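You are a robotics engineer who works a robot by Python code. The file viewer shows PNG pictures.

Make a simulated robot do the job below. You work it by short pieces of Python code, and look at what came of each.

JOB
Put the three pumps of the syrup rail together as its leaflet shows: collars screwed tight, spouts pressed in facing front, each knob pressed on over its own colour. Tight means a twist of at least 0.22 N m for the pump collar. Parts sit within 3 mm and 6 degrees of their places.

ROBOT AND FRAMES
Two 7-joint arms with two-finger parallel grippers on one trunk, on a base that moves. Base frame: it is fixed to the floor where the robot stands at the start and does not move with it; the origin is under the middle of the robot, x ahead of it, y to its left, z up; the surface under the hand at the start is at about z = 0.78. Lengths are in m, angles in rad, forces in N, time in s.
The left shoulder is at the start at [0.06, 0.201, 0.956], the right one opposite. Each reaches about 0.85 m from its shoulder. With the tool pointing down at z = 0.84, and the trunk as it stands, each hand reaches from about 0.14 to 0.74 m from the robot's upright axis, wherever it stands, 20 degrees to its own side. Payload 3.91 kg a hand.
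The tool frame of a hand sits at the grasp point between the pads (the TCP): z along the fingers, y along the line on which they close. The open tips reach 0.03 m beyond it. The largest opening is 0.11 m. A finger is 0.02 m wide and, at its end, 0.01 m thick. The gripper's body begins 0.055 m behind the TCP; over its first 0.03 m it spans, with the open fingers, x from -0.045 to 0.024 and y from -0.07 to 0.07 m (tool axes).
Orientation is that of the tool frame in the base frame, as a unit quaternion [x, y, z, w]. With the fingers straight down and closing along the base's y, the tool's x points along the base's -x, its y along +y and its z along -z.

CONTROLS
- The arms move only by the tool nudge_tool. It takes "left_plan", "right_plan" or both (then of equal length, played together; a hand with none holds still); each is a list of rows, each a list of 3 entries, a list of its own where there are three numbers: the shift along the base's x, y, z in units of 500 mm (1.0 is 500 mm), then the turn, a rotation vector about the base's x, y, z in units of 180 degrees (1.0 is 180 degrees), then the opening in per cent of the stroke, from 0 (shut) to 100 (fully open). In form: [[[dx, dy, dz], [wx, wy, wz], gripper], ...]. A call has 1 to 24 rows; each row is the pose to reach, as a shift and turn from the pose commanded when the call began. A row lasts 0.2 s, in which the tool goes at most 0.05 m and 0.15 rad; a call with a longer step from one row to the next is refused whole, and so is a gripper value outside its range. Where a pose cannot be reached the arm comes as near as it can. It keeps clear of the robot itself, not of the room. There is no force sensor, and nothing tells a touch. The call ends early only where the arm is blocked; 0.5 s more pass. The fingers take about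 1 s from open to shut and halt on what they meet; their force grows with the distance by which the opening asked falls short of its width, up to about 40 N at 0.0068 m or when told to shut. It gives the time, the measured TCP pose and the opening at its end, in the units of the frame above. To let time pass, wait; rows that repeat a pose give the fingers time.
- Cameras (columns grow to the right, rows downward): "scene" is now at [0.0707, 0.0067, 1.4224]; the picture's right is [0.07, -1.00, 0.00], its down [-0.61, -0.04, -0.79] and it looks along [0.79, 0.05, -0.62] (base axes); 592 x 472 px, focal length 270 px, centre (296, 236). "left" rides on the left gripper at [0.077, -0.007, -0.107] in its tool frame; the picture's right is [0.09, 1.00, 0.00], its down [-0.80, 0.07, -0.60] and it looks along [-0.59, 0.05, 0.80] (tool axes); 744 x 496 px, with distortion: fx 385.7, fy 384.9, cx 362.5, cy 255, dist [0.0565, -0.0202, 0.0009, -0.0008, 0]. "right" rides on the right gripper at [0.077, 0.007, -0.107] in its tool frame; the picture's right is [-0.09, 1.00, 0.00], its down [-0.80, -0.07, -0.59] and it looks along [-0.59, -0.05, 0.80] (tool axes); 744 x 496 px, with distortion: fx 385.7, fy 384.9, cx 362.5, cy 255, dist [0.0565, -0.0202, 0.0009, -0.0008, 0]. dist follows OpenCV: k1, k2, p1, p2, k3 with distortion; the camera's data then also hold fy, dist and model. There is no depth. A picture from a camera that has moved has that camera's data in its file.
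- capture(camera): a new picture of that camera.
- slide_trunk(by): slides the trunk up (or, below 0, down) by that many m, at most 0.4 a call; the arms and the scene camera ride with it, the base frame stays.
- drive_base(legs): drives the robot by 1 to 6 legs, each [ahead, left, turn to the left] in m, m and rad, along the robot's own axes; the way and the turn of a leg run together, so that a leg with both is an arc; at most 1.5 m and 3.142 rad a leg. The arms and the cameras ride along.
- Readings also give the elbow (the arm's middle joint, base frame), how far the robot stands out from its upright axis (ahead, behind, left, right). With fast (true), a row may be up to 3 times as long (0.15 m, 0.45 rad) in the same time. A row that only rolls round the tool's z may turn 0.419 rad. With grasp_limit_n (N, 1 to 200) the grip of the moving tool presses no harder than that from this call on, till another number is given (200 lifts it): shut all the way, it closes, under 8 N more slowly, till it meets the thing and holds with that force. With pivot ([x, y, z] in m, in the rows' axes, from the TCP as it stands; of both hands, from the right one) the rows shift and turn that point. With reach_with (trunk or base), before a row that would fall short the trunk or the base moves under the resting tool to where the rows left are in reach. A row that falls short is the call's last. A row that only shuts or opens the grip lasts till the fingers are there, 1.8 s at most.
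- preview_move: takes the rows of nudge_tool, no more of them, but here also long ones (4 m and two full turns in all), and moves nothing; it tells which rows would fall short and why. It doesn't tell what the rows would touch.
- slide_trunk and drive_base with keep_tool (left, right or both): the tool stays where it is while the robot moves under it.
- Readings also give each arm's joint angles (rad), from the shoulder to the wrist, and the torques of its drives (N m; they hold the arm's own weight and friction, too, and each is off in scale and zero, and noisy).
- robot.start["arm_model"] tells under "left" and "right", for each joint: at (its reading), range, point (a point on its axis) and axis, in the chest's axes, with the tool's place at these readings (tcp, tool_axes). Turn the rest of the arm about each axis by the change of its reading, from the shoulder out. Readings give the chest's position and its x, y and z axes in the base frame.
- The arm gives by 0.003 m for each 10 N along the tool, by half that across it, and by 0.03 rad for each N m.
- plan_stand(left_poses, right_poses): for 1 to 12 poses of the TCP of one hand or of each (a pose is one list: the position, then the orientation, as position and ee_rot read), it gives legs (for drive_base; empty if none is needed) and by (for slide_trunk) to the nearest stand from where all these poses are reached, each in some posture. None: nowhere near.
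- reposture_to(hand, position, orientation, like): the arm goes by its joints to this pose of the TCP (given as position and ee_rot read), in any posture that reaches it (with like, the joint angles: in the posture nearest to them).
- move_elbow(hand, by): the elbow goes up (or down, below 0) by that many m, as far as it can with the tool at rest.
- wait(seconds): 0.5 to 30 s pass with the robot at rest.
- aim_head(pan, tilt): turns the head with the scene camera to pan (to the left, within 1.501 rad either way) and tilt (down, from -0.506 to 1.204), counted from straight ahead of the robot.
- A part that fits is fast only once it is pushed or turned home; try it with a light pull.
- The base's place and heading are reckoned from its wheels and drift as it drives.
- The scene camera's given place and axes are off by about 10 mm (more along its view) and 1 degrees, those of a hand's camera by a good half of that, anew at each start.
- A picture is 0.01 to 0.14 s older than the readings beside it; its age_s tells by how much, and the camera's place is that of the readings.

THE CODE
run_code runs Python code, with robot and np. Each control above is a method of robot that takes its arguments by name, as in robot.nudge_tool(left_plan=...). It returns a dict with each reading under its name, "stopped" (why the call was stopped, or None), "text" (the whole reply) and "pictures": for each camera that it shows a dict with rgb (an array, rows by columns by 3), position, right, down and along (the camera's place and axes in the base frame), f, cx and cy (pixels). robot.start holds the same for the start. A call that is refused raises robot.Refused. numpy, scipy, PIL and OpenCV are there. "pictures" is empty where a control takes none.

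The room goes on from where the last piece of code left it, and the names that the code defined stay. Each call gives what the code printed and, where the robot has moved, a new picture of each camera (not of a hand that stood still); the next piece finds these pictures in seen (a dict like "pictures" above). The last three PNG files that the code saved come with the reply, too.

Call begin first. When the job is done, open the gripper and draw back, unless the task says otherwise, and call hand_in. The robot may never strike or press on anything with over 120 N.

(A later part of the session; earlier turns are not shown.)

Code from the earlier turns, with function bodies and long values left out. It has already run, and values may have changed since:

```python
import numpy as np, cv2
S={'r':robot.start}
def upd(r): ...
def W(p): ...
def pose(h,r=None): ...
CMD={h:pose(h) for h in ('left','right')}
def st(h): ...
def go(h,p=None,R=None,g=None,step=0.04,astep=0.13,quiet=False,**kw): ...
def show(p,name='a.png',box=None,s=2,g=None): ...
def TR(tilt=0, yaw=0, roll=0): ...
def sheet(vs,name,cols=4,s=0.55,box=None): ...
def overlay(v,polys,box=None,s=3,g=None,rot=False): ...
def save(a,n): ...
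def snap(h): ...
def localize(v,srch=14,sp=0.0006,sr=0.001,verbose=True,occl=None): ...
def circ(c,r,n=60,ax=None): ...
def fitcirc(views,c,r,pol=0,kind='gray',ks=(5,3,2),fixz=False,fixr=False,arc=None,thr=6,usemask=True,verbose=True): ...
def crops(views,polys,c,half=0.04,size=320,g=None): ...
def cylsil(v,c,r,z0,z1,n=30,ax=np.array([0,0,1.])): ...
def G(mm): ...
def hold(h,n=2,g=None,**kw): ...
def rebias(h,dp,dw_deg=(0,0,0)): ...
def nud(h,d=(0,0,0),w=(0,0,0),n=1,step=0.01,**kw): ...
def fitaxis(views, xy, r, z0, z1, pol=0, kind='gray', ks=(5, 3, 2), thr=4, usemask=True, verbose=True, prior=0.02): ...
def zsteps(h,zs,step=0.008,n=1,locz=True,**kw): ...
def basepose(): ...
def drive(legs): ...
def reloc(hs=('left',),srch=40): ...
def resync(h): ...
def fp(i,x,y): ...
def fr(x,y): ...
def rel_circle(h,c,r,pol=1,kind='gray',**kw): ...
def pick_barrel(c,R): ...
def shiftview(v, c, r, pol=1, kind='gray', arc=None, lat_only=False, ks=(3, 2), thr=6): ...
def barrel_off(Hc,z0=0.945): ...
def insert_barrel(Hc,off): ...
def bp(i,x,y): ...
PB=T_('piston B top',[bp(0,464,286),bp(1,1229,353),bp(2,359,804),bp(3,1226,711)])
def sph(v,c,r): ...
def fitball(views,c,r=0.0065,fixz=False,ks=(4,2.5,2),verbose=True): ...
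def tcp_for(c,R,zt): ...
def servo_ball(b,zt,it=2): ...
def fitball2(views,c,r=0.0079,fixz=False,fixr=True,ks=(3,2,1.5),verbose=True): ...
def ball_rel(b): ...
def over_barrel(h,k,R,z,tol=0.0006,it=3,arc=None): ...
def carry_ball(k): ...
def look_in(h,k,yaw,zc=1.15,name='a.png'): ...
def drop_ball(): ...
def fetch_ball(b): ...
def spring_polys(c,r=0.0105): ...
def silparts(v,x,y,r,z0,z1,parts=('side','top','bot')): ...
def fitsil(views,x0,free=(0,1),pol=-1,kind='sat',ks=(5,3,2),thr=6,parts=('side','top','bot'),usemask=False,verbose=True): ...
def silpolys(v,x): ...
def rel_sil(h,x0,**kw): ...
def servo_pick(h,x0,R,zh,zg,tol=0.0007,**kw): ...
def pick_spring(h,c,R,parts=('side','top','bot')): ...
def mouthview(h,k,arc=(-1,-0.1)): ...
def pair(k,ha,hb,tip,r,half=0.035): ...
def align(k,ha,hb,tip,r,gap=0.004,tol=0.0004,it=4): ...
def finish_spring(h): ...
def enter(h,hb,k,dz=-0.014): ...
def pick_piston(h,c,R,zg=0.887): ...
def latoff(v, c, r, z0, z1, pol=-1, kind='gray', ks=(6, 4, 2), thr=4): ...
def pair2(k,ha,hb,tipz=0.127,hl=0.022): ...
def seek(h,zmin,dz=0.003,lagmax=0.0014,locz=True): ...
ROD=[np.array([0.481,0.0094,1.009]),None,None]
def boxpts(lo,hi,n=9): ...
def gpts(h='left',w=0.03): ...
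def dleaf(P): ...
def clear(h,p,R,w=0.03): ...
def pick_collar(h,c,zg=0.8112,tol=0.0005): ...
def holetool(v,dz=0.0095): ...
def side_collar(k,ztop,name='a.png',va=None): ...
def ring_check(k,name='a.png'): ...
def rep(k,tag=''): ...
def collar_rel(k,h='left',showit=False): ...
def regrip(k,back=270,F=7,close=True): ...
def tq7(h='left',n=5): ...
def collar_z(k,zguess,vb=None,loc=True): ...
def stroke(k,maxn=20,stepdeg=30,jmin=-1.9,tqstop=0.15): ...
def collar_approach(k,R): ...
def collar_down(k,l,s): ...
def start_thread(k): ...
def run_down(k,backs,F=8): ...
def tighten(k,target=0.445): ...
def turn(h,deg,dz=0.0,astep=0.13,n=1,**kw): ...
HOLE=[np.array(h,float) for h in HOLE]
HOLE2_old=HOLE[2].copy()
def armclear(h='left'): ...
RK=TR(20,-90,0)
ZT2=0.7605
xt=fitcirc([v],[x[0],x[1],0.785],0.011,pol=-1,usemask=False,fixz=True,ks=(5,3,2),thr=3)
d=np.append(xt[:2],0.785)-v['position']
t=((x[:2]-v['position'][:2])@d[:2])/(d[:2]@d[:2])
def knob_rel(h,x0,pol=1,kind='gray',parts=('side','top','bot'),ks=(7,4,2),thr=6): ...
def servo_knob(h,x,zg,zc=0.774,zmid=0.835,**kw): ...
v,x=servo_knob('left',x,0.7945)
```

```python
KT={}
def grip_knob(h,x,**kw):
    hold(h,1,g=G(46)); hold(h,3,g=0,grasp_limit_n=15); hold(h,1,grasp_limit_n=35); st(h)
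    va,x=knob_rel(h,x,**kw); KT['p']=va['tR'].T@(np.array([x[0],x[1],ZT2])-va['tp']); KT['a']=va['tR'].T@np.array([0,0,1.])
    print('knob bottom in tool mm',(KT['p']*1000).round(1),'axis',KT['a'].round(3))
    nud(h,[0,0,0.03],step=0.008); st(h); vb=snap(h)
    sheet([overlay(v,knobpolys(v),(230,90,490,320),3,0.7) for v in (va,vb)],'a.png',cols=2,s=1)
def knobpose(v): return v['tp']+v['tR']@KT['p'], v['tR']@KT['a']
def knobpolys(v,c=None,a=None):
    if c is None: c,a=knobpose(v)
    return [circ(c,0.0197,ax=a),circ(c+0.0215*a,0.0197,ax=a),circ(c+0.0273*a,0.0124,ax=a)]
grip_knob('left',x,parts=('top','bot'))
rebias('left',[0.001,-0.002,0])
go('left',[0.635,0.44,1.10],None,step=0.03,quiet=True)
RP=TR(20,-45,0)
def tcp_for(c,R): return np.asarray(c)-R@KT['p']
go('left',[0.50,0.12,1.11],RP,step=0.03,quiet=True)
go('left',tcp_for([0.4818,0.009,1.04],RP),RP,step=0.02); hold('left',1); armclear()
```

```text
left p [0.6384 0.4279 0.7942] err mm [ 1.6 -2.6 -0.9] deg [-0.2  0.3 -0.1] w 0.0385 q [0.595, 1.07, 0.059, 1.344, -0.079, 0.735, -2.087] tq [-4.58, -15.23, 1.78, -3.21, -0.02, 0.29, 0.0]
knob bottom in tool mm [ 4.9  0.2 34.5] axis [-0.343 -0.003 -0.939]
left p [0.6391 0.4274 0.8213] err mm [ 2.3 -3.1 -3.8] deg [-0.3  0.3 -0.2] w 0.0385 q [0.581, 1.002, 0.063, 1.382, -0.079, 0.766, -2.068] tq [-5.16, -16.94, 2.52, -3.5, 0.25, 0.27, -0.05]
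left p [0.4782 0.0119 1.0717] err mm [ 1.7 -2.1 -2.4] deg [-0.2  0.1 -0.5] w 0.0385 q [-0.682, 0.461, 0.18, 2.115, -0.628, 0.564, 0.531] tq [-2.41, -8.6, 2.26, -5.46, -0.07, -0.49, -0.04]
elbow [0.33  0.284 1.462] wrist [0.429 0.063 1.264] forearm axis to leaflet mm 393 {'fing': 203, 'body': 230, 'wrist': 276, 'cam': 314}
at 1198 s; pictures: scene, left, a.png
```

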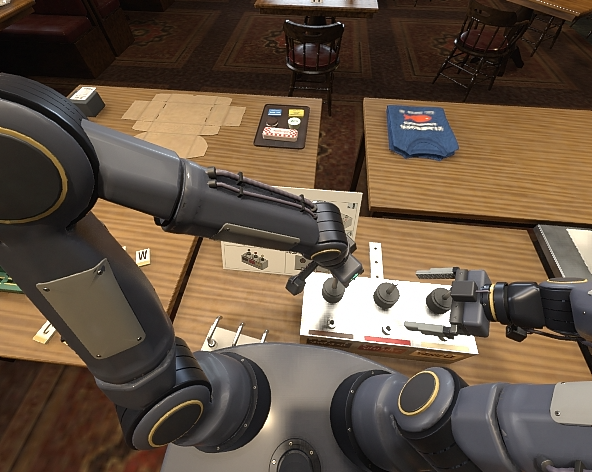

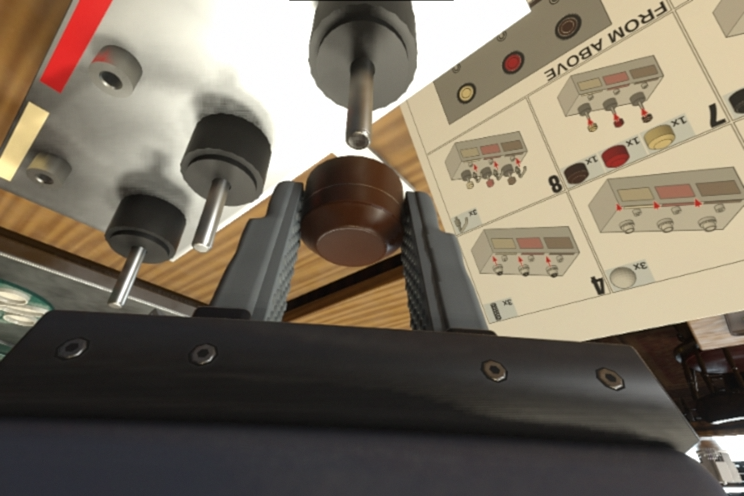

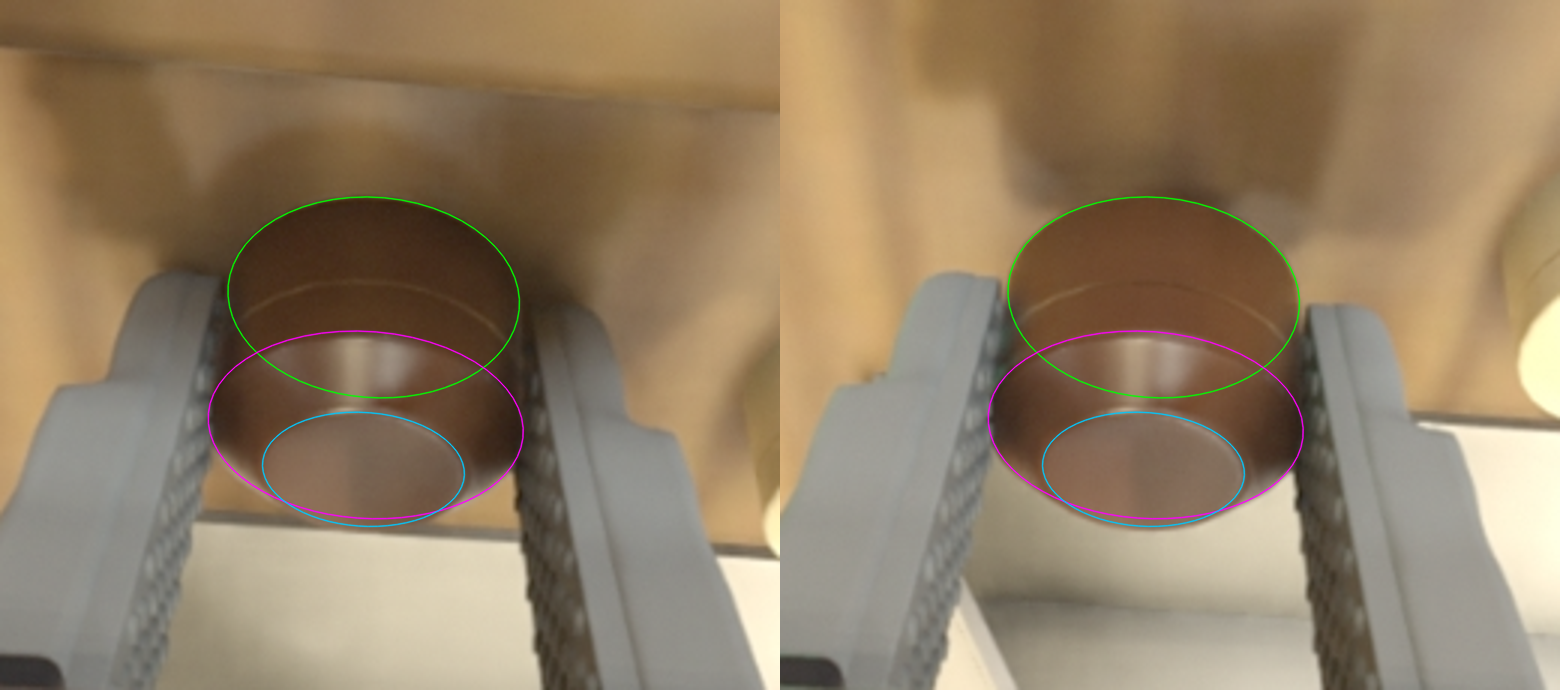

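```python
def knob_pair(k,rod,name='a.png',half=0.035):
    va=localize(snap('left'),verbose=False); vb=localize(snap('right'),verbose=False)
    c,a=knobpose(va); out={}
    print('knob bottom',c.round(4),'tilt deg',np.degrees(a[:2]).round(2),'n',va.get('n'),vb.get('n'),'vs rod mm',((c-rod)*1000).round(1))
    pa=[P for P,N in cylsil(va,[rod[0],rod[1],0],0.006,0.955,rod[2])]+[circ(rod,0.006)]+knobpolys(va)[:2]
    pb=[P for P,N in cylsil(vb,[rod[0],rod[1],0],0.006,0.955,rod[2])]+[circ(rod,0.006)]+[P for P,N in cylsil(vb,c,0.0197,0,0.0215,ax=a)]+[circ(c,0.0197,ax=a)]
    mid=np.array([rod[0],rod[1],(rod[2]+c[2])/2])
    sheet(crops([va],pa,mid,half,750,0.7)+[np.ascontiguousarray(i[::-1,::-1]) for i in crops([vb],pb,mid,half,750,0.7)],name,cols=2,s=1)
    return va,vb,c,a
va=localize(snap('left')); vb=localize(snap('right'))
xr=fitaxis([va,vb],[0.4818,0.009],0.006,0.97,1.005,usemask=False,ks=(4,3,2),prior=0.005)
rod=np.array([xr[0]+xr[2]*0.039,xr[1]+xr[3]*0.039,1.009]); print(rod)
va,vb,c,a=knob_pair(0,rod)
```

```text
loc n 48 d mm [-0.91 -0.47 -0.19] deg [-0.01  0.04  0.01] res 0.06
loc n 95 d mm [ 0.35 -0.29 -0.27] deg [-0.03  0.01 -0.09] res 0.09
axis xy [0.4821 0.0089] tilt deg [-0.18 -0.1 ] dia 11.64 [(28, 0.22), (39, 0.13), (40, 0.13), (21, 2.03)]
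[0.482  0.0089 1.009 ]
knob bottom [0.483  0.0074 1.0384] tilt deg [-0.09 -0.18] n 48 95 vs rod mm [ 1.  -1.4 29.4]
at 1198 s; pictures: a.png
```

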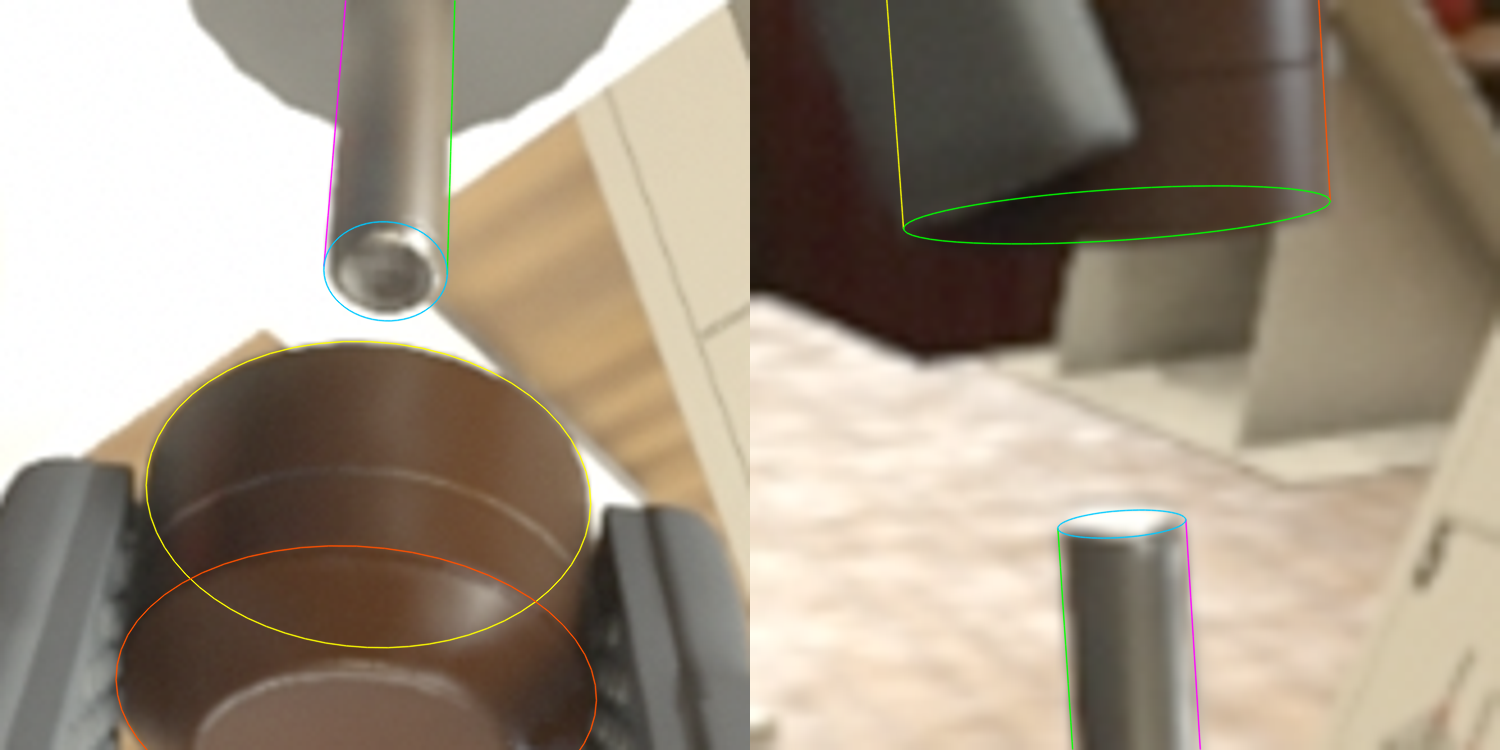

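```python
def knob_align(k,rod,gap=0.003,it=4,tol=0.00045):
    for i in range(it+1):
        va,vb,c,a=knob_pair(k,rod); e=np.array([rod[0],rod[1],rod[2]+gap])-c
        if (np.abs(e[:2]).max()<tol and abs(e[2])<0.0012) or i==it: break
        assert np.abs(e[:2]).max()<0.006
        g=1.0 if abs(e[2])>0.004 else 0.75
        nud('left',e*g,step=0.007,n=2)
    return va,vb,c,a
ROD[0]=rod
va,vb,c,a=knob_align(0,rod)
```

```text
knob bottom [0.483  0.0074 1.0384] tilt deg [-0.09 -0.17] n 48 95 vs rod mm [ 1.  -1.5 29.4]
knob bottom [0.4815 0.0094 1.0123] tilt deg [ 0.03 -0.16] n 41 95 vs rod mm [-0.5  0.6  3.3]
knob bottom [0.482  0.0091 1.0125] tilt deg [-0.   -0.16] n 42 95 vs rod mm [0.  0.2 3.5]
at 1201 s; pictures: scene, left, a.png
```

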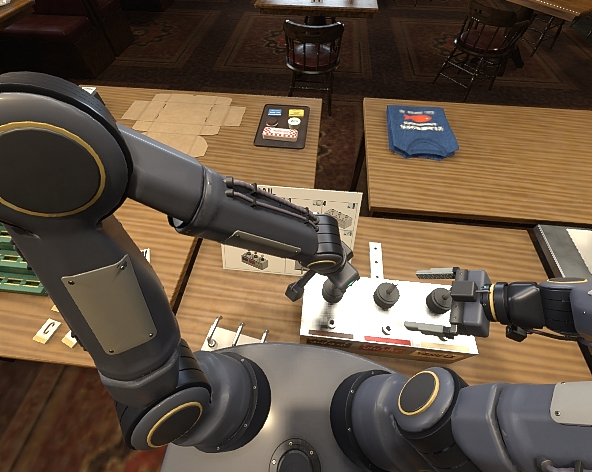

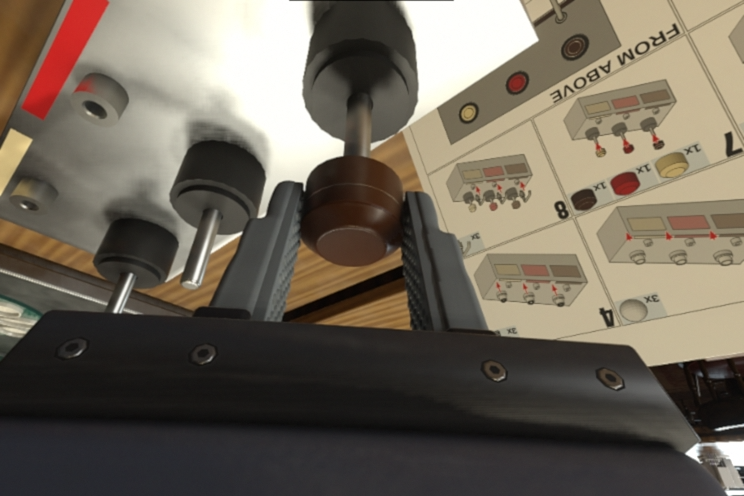

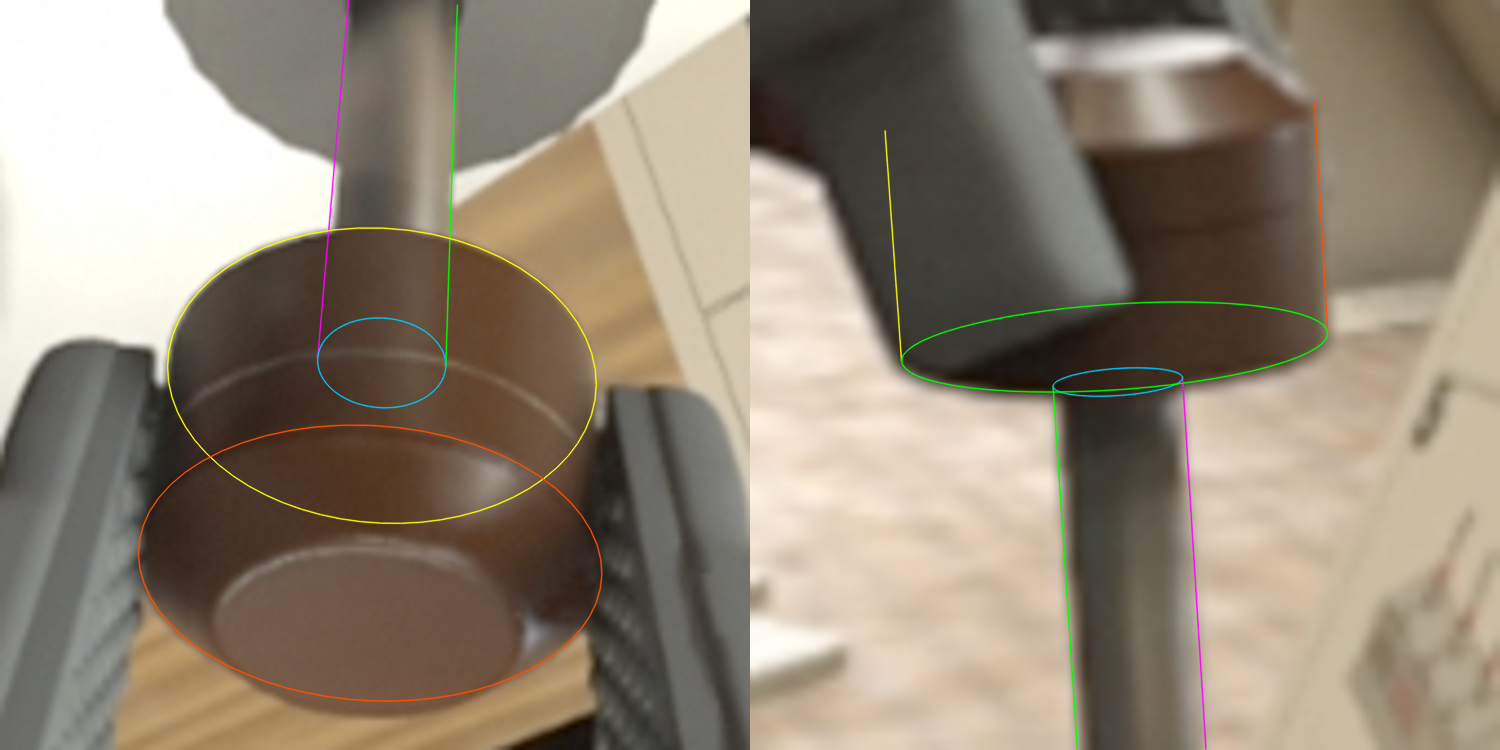

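```python
def press(rod,lagmax,dz=0.002,zmin=0.985,n=30,ref={}):
    for i in range(n):
        nud('left',[0,0,-dz],step=0.002,n=1)
        va=localize(snap('left'),verbose=False); c,a=knobpose(va); lag=va['tp'][2]-CMD['left'][0][2]-PB['b']
        print('depth mm %.1f'%((rod[2]-c[2])*1000),'xy',((c-rod)[:2]*1000).round(1),'tilt',np.degrees(a[:2]).round(1),'lag %.1f'%(lag*1000),'n',va.get('n'),'tq',S['r']['left_joint torques'],'w',S['r']['left_grip_width'])
        if lag>lagmax or c[2]<zmin: break
PB={'b':va['tp'][2]-CMD['left'][0][2]}; print(PB, S['r']['left_joint torques'])
press(rod,0.0045)
va,vb,c,a=knob_pair(0,rod)
```

```text
{'b': np.float64(-0.0008915696784390637)} [-3.02, -8.66, 2.01, -5.04, -0.11, -0.37, 0.02]
depth mm -1.3 xy [-0.4  0.2] tilt [-0.1 -0.2] lag -0.2 n 40 tq [-3.17, -8.43, 1.69, -4.93, -0.21, -0.48, 0.0] w 0.0385
depth mm 0.4 xy [ 0.9 -0.2] tilt [-0.  -0.2] lag 0.1 n 40 tq [-3.46, -8.67, 1.59, -4.84, -0.15, -0.48, 0.02] w 0.0385
depth mm 2.0 xy [0.7 0. ] tilt [ 0.  -0.2] lag 0.5 n 39 tq [-3.34, -8.46, 1.7, -4.8, -0.15, -0.47, 0.05] w 0.0385
depth mm 4.7 xy [0.4 0.2] tilt [-0.  -0.2] lag -0.2 n 40 tq [-3.07, -9.03, 2.24, -5.13, -0.04, -0.35, 0.01] w 0.0385
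depth mm 6.2 xy [ 0.1 -0.1] tilt [-0.  -0.2] lag 0.3 n 40 tq [-3.1, -8.7, 1.55, -4.98, -0.11, -0.35, -0.03] w 0.0385
depth mm 8.9 xy [-0.   0.2] tilt [-0.  -0.2] lag -0.4 n 39 tq [-3.18, -8.41, 1.7, -4.96, -0.17, -0.45, 0.0] w 0.0385
depth mm 10.7 xy [-0.1  0.4] tilt [-0.1 -0.1] lag -0.2 n 39 tq [-3.3, -8.43, 1.57, -4.74, -0.2, -0.43, 0.03] w 0.0385
depth mm 12.5 xy [-0.   0.3] tilt [-0.1 -0.2] lag 0.0 n 39 tq [-3.22, -9.2, 1.67, -4.95, -0.07, -0.32, 0.0] w 0.0385
depth mm 12.7 xy [-0.3 -0.4] tilt [-0.1 -0.2] lag 1.8 n 39 tq [-2.45, -7.46, 1.11, -3.49, -0.14, -0.36, 0.01] w 0.0385
depth mm 13.1 xy [-0.  -0.7] tilt [-0.3 -0.1] lag 3.4 n 40 tq [-1.78, -4.83, 1.26, -2.31, 0.11, 0.16, 0.01] w 0.0385
depth mm 12.9 xy [-0.2 -0.8] tilt [-0.4 -0. ] lag 5.6 n 40 tq [-2.04, -2.48, 0.46, -0.76, 0.19, 0.04, 0.02] w 0.0385
knob bottom [0.4818 0.0081 0.9961] tilt deg [-0.38 -0.04] n 40 97 vs rod mm [ -0.2  -0.8 -12.9]
at 1206 s; pictures: scene, left, a.png
```

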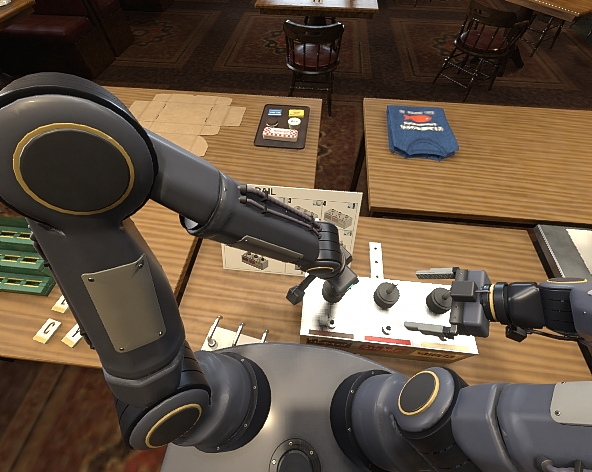

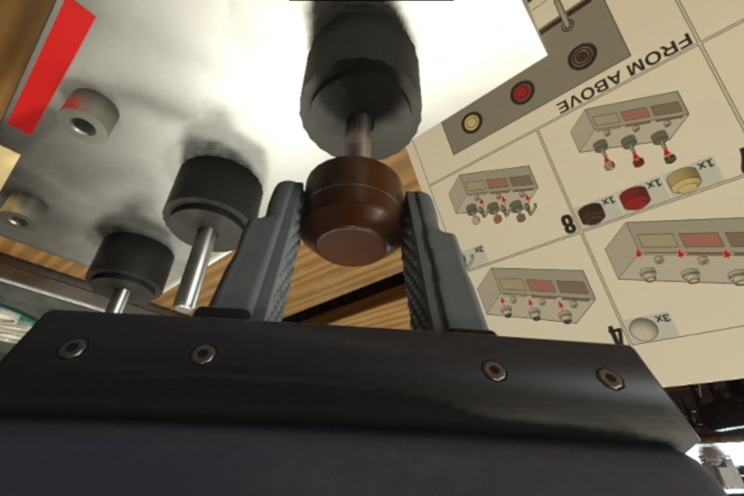

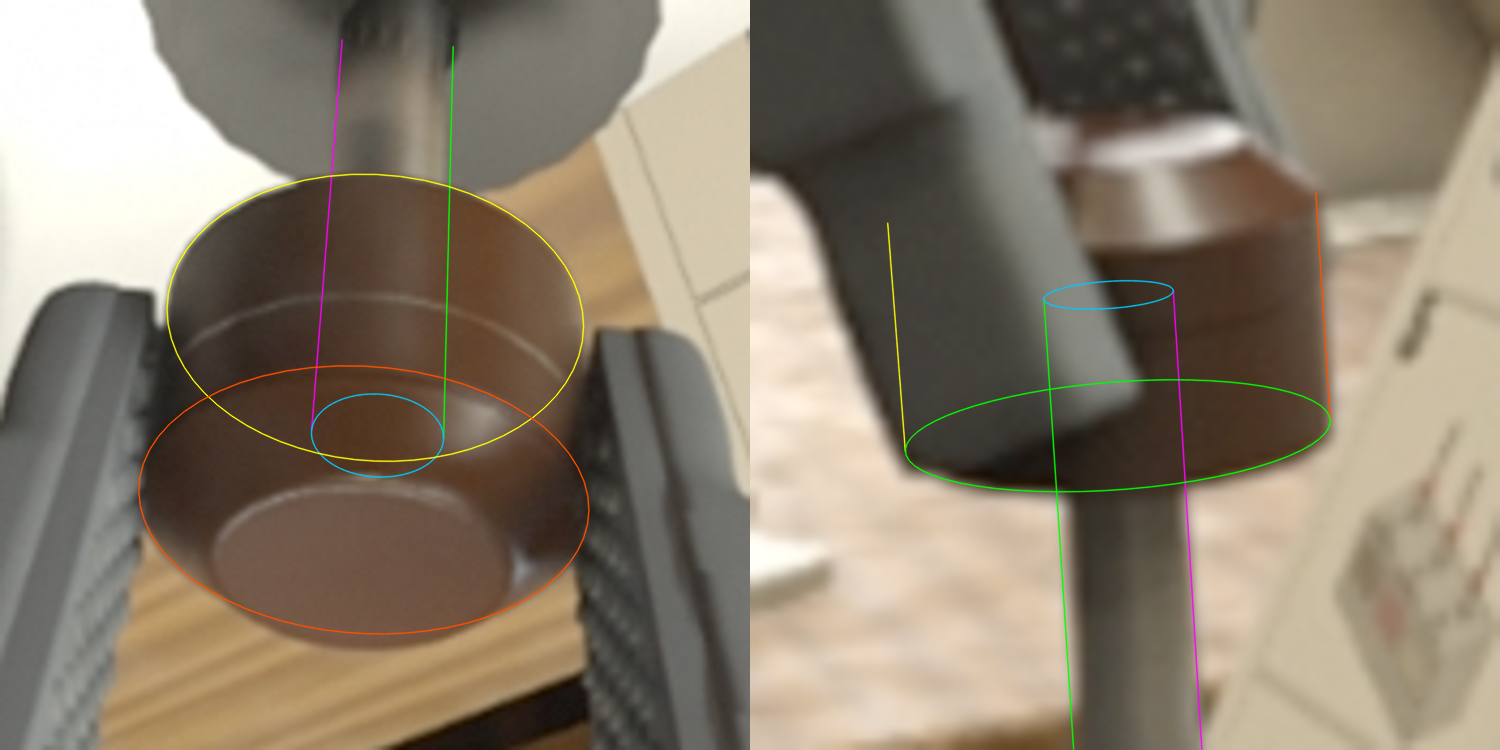

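```python
nud('left',[0,0.0006,0],n=0)
press(rod,0.011,dz=0.0015)
va,vb,c,a=knob_pair(0,rod)
```

```text
depth mm 12.8 xy [-0.3 -0.6] tilt [-0.5  0.2] lag 7.1 n 40 tq [-1.72, -2.48, 0.09, -0.31, 0.17, 0.4, 0.01] w 0.0385
depth mm 13.1 xy [-0.4 -0.4] tilt [-0.7  0.4] lag 8.3 n 40 tq [-1.45, -1.1, -0.48, 1.26, 0.27, 0.84, 0.06] w 0.0385
depth mm 13.1 xy [ 0.  -0.3] tilt [-0.7  0.5] lag 9.8 n 40 tq [-0.84, -0.49, -0.7, 1.99, 0.19, 1.03, 0.04] w 0.0385
depth mm 13.1 xy [-0.2 -0.7] tilt [-0.9  0.6] lag 11.3 n 39 tq [-0.78, 1.23, -0.95, 3.31, 0.36, 1.29, 0.03] w 0.0385
knob bottom [0.4818 0.0082 0.9959] tilt deg [-0.89  0.59] n 39 98 vs rod mm [ -0.2  -0.7 -13.1]
at 1209 s; pictures: scene, a.png
```

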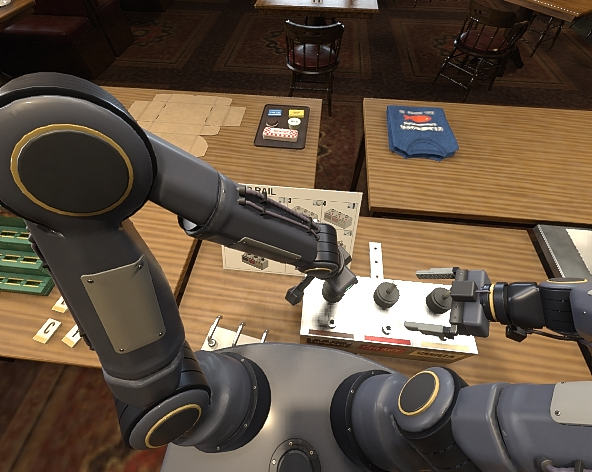

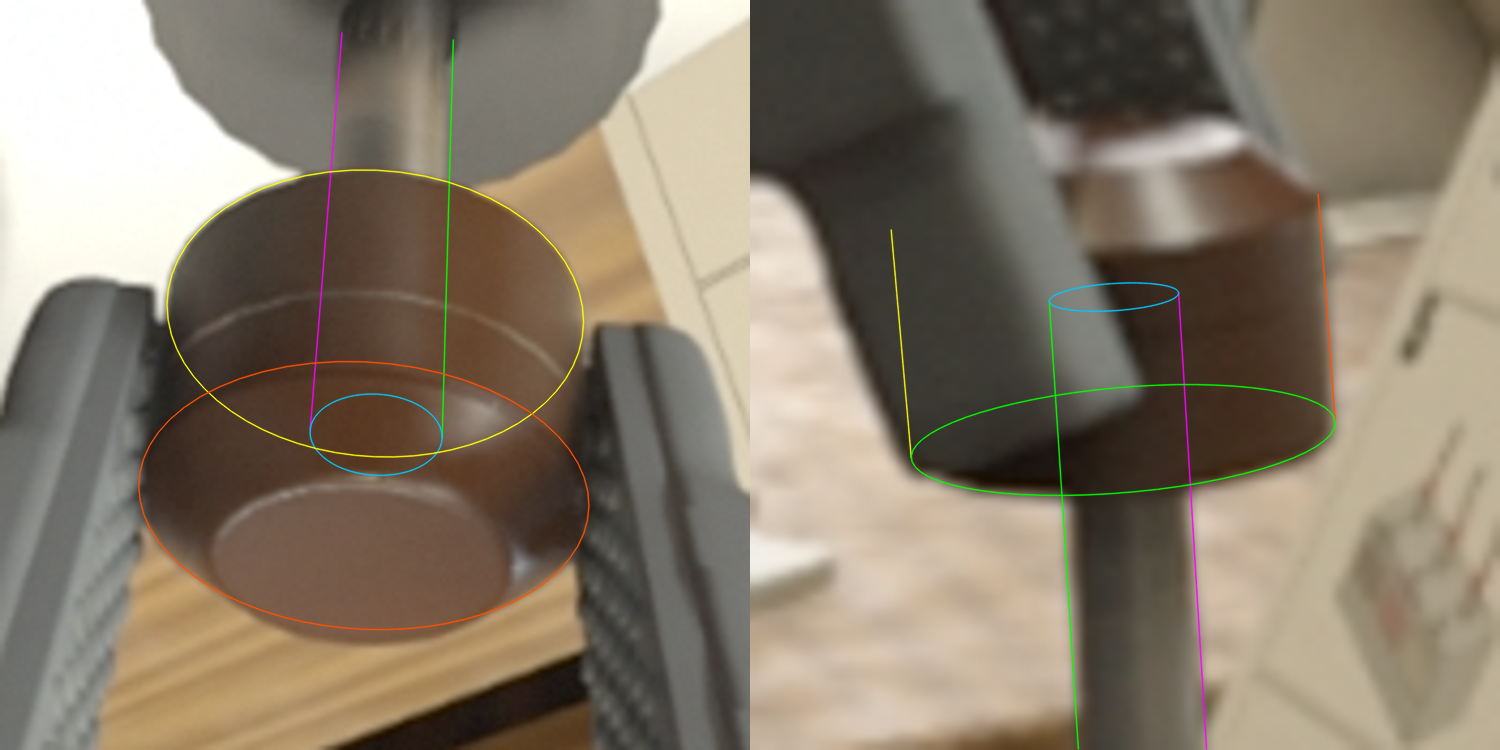

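```python
nud('left',[0,0,0.0105],step=0.003,n=1); va,vb,c,a=knob_pair(0,rod,'b.png')
hold('left',3,g=G(56)); nud('left',[0,0,0.075],step=0.015,n=1)
vb=localize(snap('right'),verbose=False); va=localize(snap('left'),verbose=False)
def knob_final(k,views,pol=1,kind='gray'):
    c=np.array([*ROD[k][:2],0.9955]); z=np.array([0,0,1.])
    ims=[]
    for v in views:
        im=crops([v],knobpolys(v,c,z),c+[0,0,-0.005],0.05,750,0.7); ims+=[np.ascontiguousarray(i[::-1,::-1]) for i in im]
    sheet(ims,'a.png',cols=len(ims),s=1)
knob_final(0,[va,vb])
go('left',[0.55,0.30,1.11],TR(20,-70,0),quiet=True); go('left',[0.66,0.45,1.08],RK,quiet=True); go('left',[0.715,0.43,0.98],RK,step=0.03,quiet=True); armclear()
go('left',[0.715,0.425,0.87],RK,step=0.025); hold('left',1); armclear()
v=snap('left')
go('right',[0.43,-0.18,1.11],TR(47,72),quiet=True); go('right',[0.43,-0.435,1.11],TR(47,72),quiet=True); go('right',[0.43,-0.435,1.068],TR(47,72))
```

```text
knob bottom [0.4822 0.0084 0.996 ] tilt deg [-0.45  0.26] n 40 96 vs rod mm [  0.2  -0.4 -13. ]
elbow [0.445 0.447 1.315] wrist [0.717 0.499 1.17 ] forearm axis to leaflet mm 196 {'fing': 40, 'body': 41, 'wrist': 68, 'cam': 123}
left p [0.7151 0.4251 0.8683] err mm [ 0.1  0.1 -1.7] deg [-0.2  0.1 -0.1] w 0.0556 q [0.487, 1.065, 0.089, 1.075, -0.094, 1.011, -1.972] tq [-6.14, -18.03, 2.48, -4.71, 0.23, 0.05, -0.01]
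elbow [0.471 0.459 1.255] wrist [0.716 0.496 1.061] forearm axis to leaflet mm 135 {'fing': 49, 'body': 34, 'wrist': 45, 'cam': 117}
right p [ 0.4305 -0.4356  1.0686] err mm [ 0.5 -0.6  0.6] deg [-0.   0.  -0.1] w 0.1102 q [0.915, 0.424, -0.374, 1.494, 0.499, 1.621, -2.646] tq [-3.22, -12.66, 0.23, -3.37, 0.25, 0.85, 0.03]
at 1225 s; pictures: scene, right, left, b.png, a.png
```

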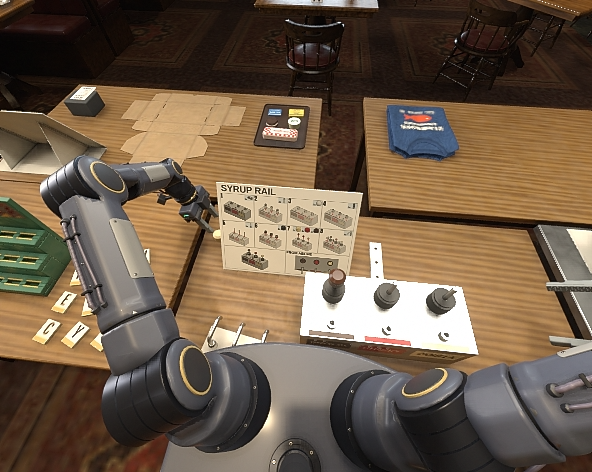

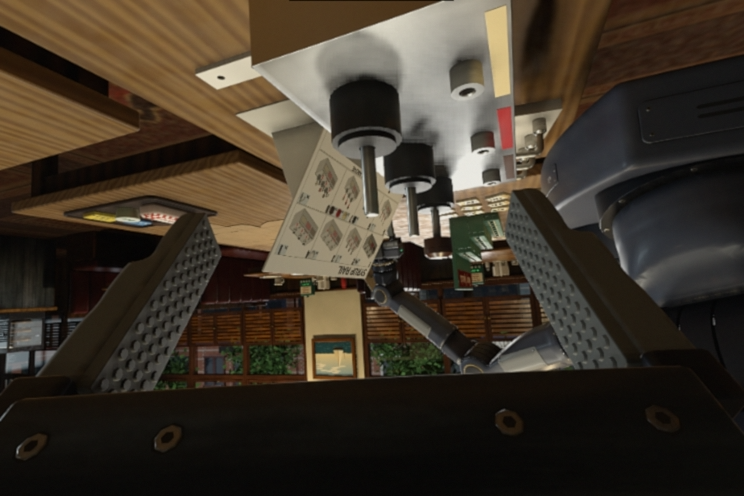

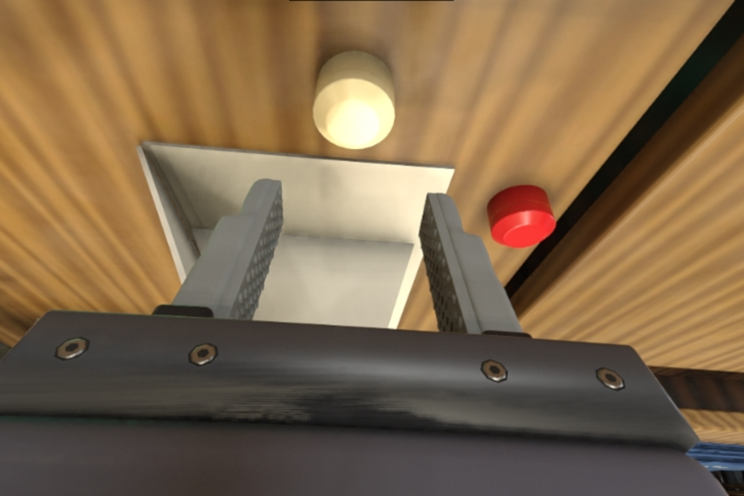

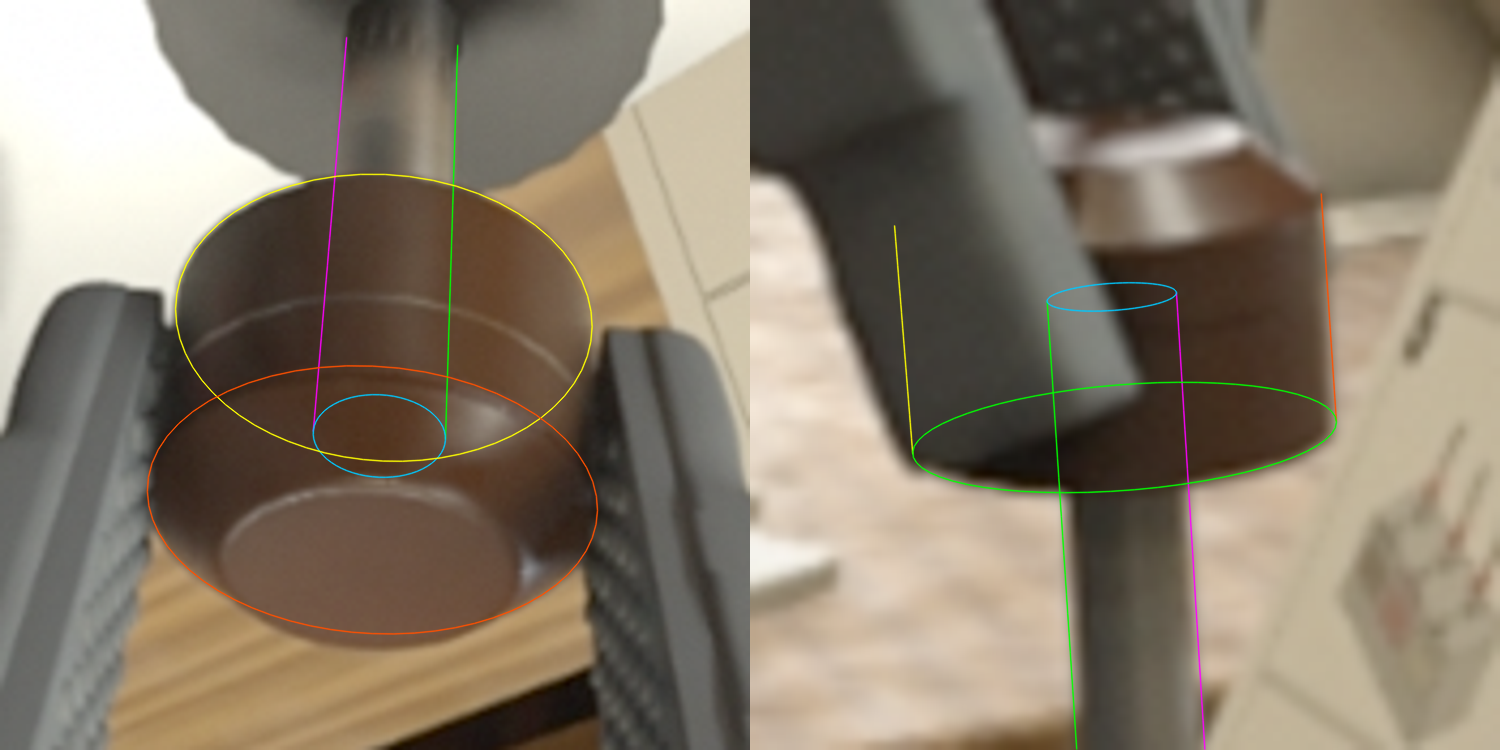

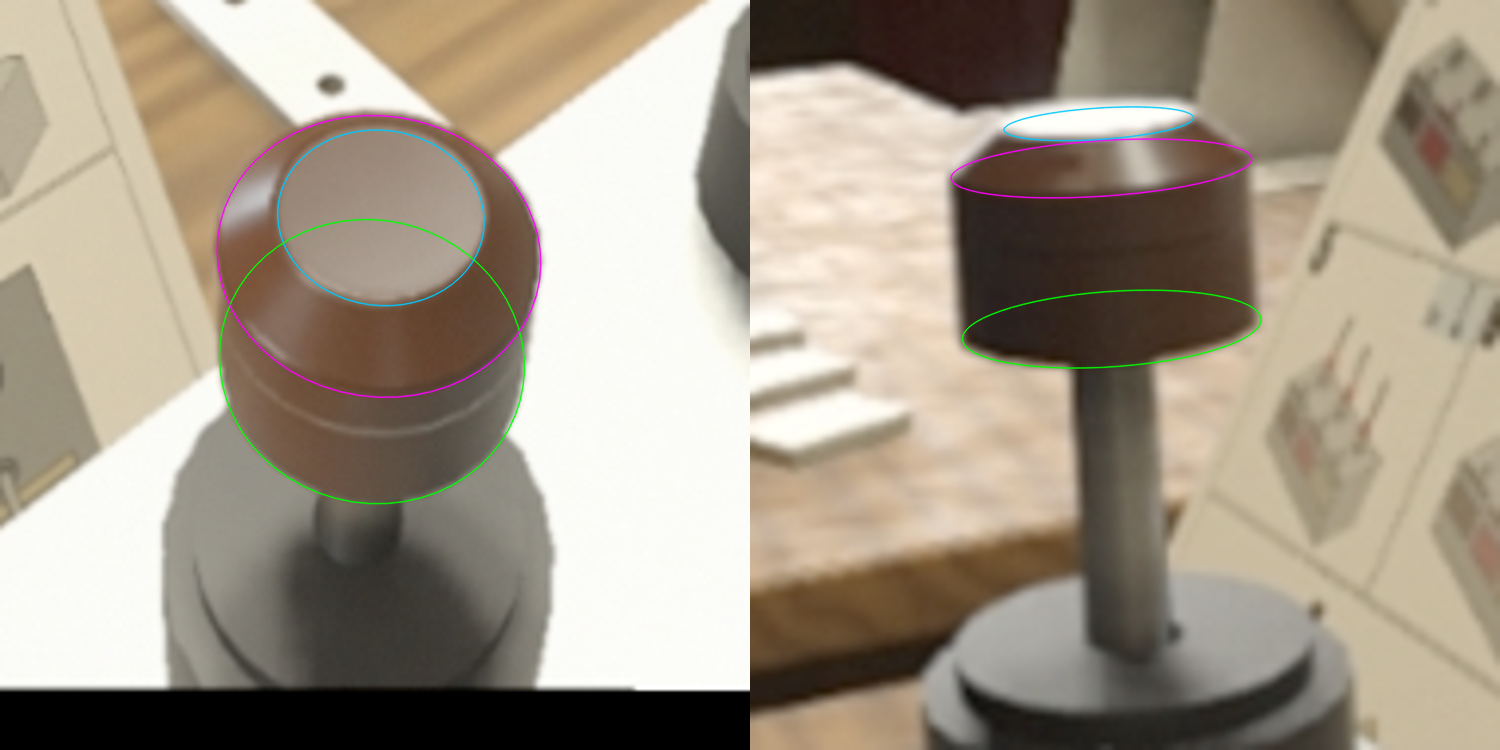

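```python
def chan(v,kind='gray'):
    a=v['rgb'].astype(np.float32)
    if kind=='gray': g=a.mean(2)
    elif kind=='blue': g=a[...,2]
    elif kind=='br': g=(a[...,2]-a[...,0])
    elif kind=='sat': g=255*(a[...,2]+1)/(a[...,0]+1)
    elif kind=='gr': g=400*(a[...,1]+1)/(a[...,0]+1)
    elif kind=='green': g=a[...,1]
    return cv2.GaussianBlur(g,(0,0),0.6)
KW=dict(pol=-1,kind='gr')
v,x=knob_rel('left',[0.713,0.415],ks=(10,6,3,2),**KW); print(x.round(4))
save(overlay(v,silpolys(v,x),(280,10,440,170),5,0.7),'a.png')
v,x=servo_knob('left',x,0.7945,parts=('side','bot'),**KW); armclear()
```

```text
[0.7123 0.4138 0.0197 0.7605 0.782 ]
  knob [0.7123 0.4141] err mm [-2.7 -3. ] tcp z 0.8687
  knob [0.7129 0.4142] err mm [-0.2  1.1] tcp z 0.8348
  knob [0.7129 0.4142] err mm [-0.2  1.1] tcp z 0.8348
  knob [0.7115 0.4137] err mm [-0.4 -0.6] tcp z 0.795
  knob [0.7134 0.413 ] err mm [-0.2 -0.4] tcp z 0.7945
left p [0.7138 0.4213 0.7943] err mm [ 2.  -1.4 -1.3] deg [-0.1  0.2 -0.1] w 0.0556 q [0.522, 1.225, 0.091, 0.998, -0.108, 0.927, -2.005] tq [-6.17, -17.96, 2.72, -4.46, 0.24, 0.14, 0.04]
elbow [0.487 0.46  1.2  ] wrist [0.715 0.492 0.987] forearm axis to leaflet mm 123 {'fing': 67, 'body': 30, 'wrist': 54, 'cam': 117}
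at 1229 s; pictures: scene, left, a.png, b.png
```

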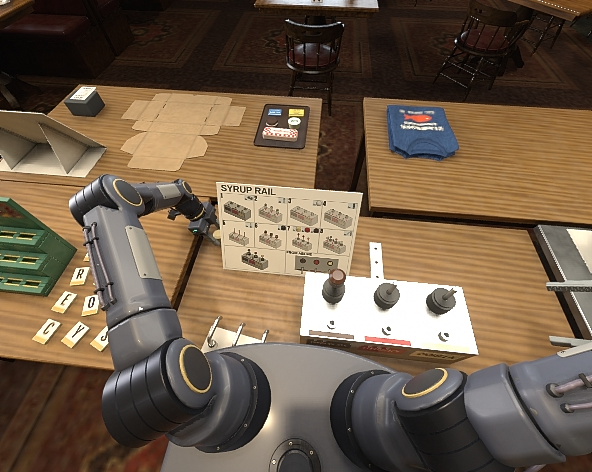

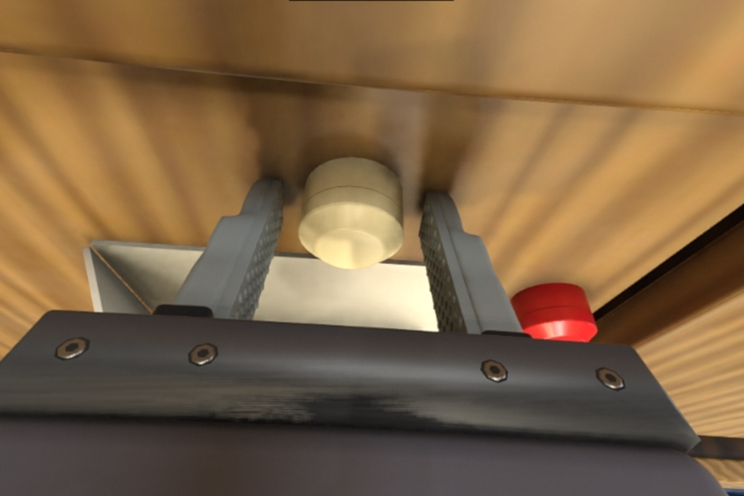

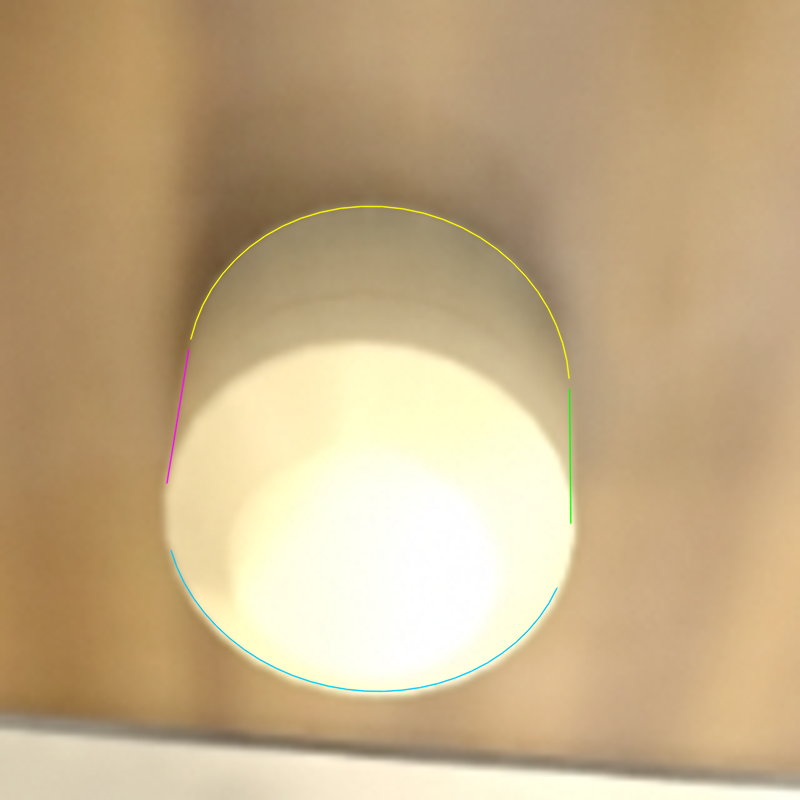

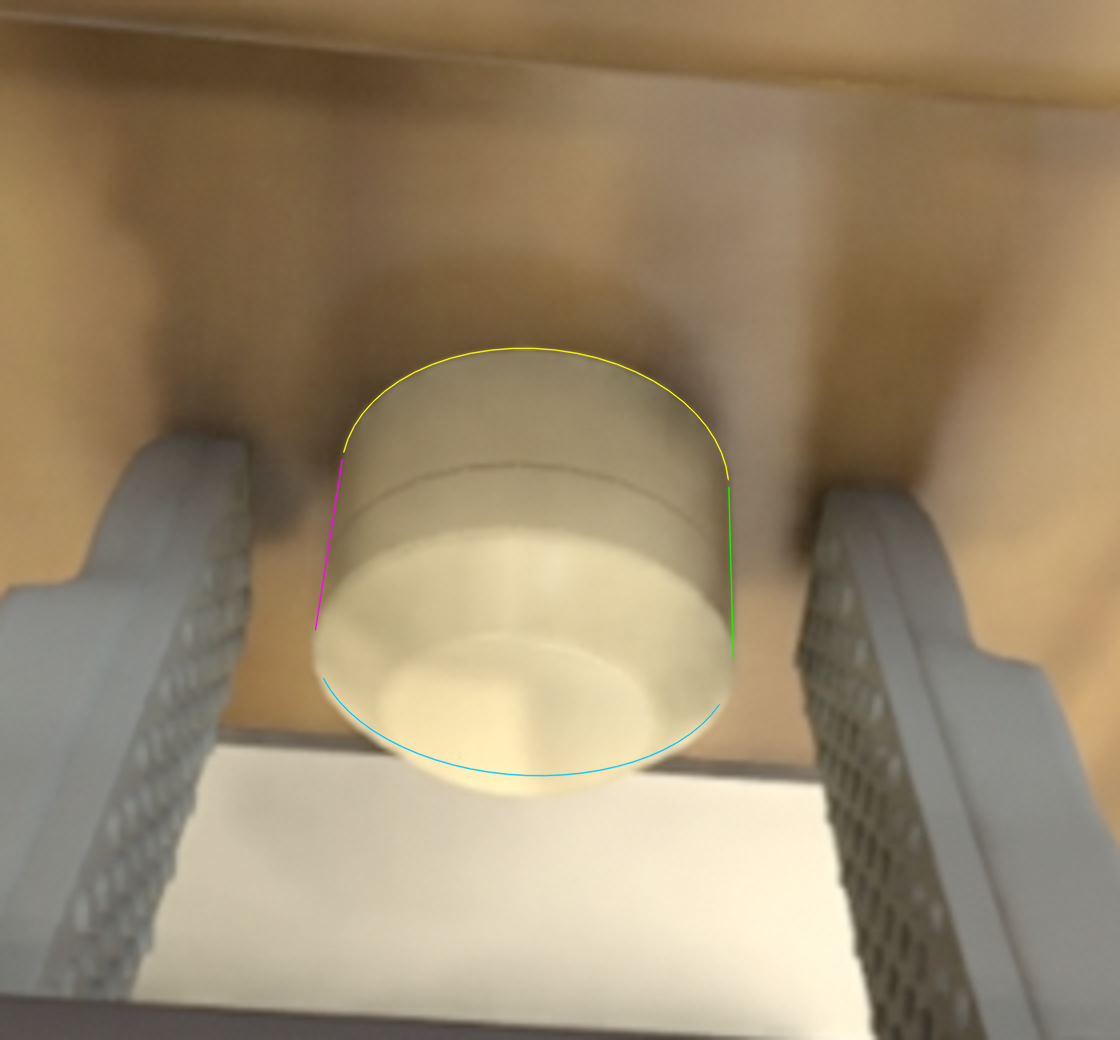

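```python
grip_knob('left',x,parts=('bot',),**KW)
go('left',[0.715,0.44,0.98],None,step=0.03,quiet=True); go('left',[0.66,0.45,1.11],None,step=0.03,quiet=True)
RP2=TR(20,-28,0)
go('left',[0.54,0.12,1.12],TR(20,-45,0),step=0.03,quiet=True); go('left',[0.50,-0.20,1.11],RP2,step=0.03,quiet=True)
go('left',tcp_for([0.485,-0.2607,1.04],RP2),RP2,step=0.02); hold('left',1)
va=localize(snap('left')); vb=localize(snap('right'))
xr=fitaxis([va,vb],[0.485,-0.2607],0.006,0.97,1.005,usemask=False,ks=(4,3,2),prior=0.005)
rod=np.array([xr[0]+xr[2]*0.039,xr[1]+xr[3]*0.039,1.009]); print(rod)
va,vb,c,a=knob_pair(2,rod,'b.png')
```

```text
left p [0.7137 0.4211 0.7935] err mm [ 1.9 -1.6 -2.1] deg [ 0.   0.2 -0. ] w 0.0383 q [0.522, 1.223, 0.091, 1.002, -0.11, 0.923, -2.005] tq [-6.24, -16.95, 2.37, -3.46, 0.23, 0.11, 0.08]
knob bottom in tool mm [ 4.4  0.1 33.9] axis [-0.341 -0.003 -0.94 ]
left p [0.7129 0.421  0.8255] err mm [ 1.1 -1.7 -0.1] deg [ 0.   0.2 -0. ] w 0.0383 q [0.508, 1.152, 0.093, 1.051, -0.11, 0.948, -1.986] tq [-6.26, -17.55, 2.91, -4.82, 0.26, 0.22, 0.05]
left p [ 0.4806 -0.2589  1.0698] err mm [ 2.2 -1.6 -3.6] deg [-0.2  0.2 -0.1] w 0.0383 q [-1.155, 1.124, 0.068, 1.159, -0.501, 0.965, 0.944] tq [-2.79, -16.96, 1.06, -6.83, -0.28, -0.38, -0.02]
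few 0
loc n 16 d mm [ 0.93 -0.42  0.35] deg [ 0.04 -0.04 -0.08] res 0.1
axis xy [ 0.4846 -0.2618] tilt deg [0.07 0.19] dia 11.75 [(34, 0.19), (40, 0.16), (40, 0.1), (11, 2.39)]
[ 0.4846 -0.2617  1.009 ]
knob bottom [ 0.4868 -0.262   1.0386] tilt deg [-0.01  0.1 ] n None 15 vs rod mm [ 2.2 -0.3 29.6]
at 1246 s; pictures: scene, left, a.png, b.png
```

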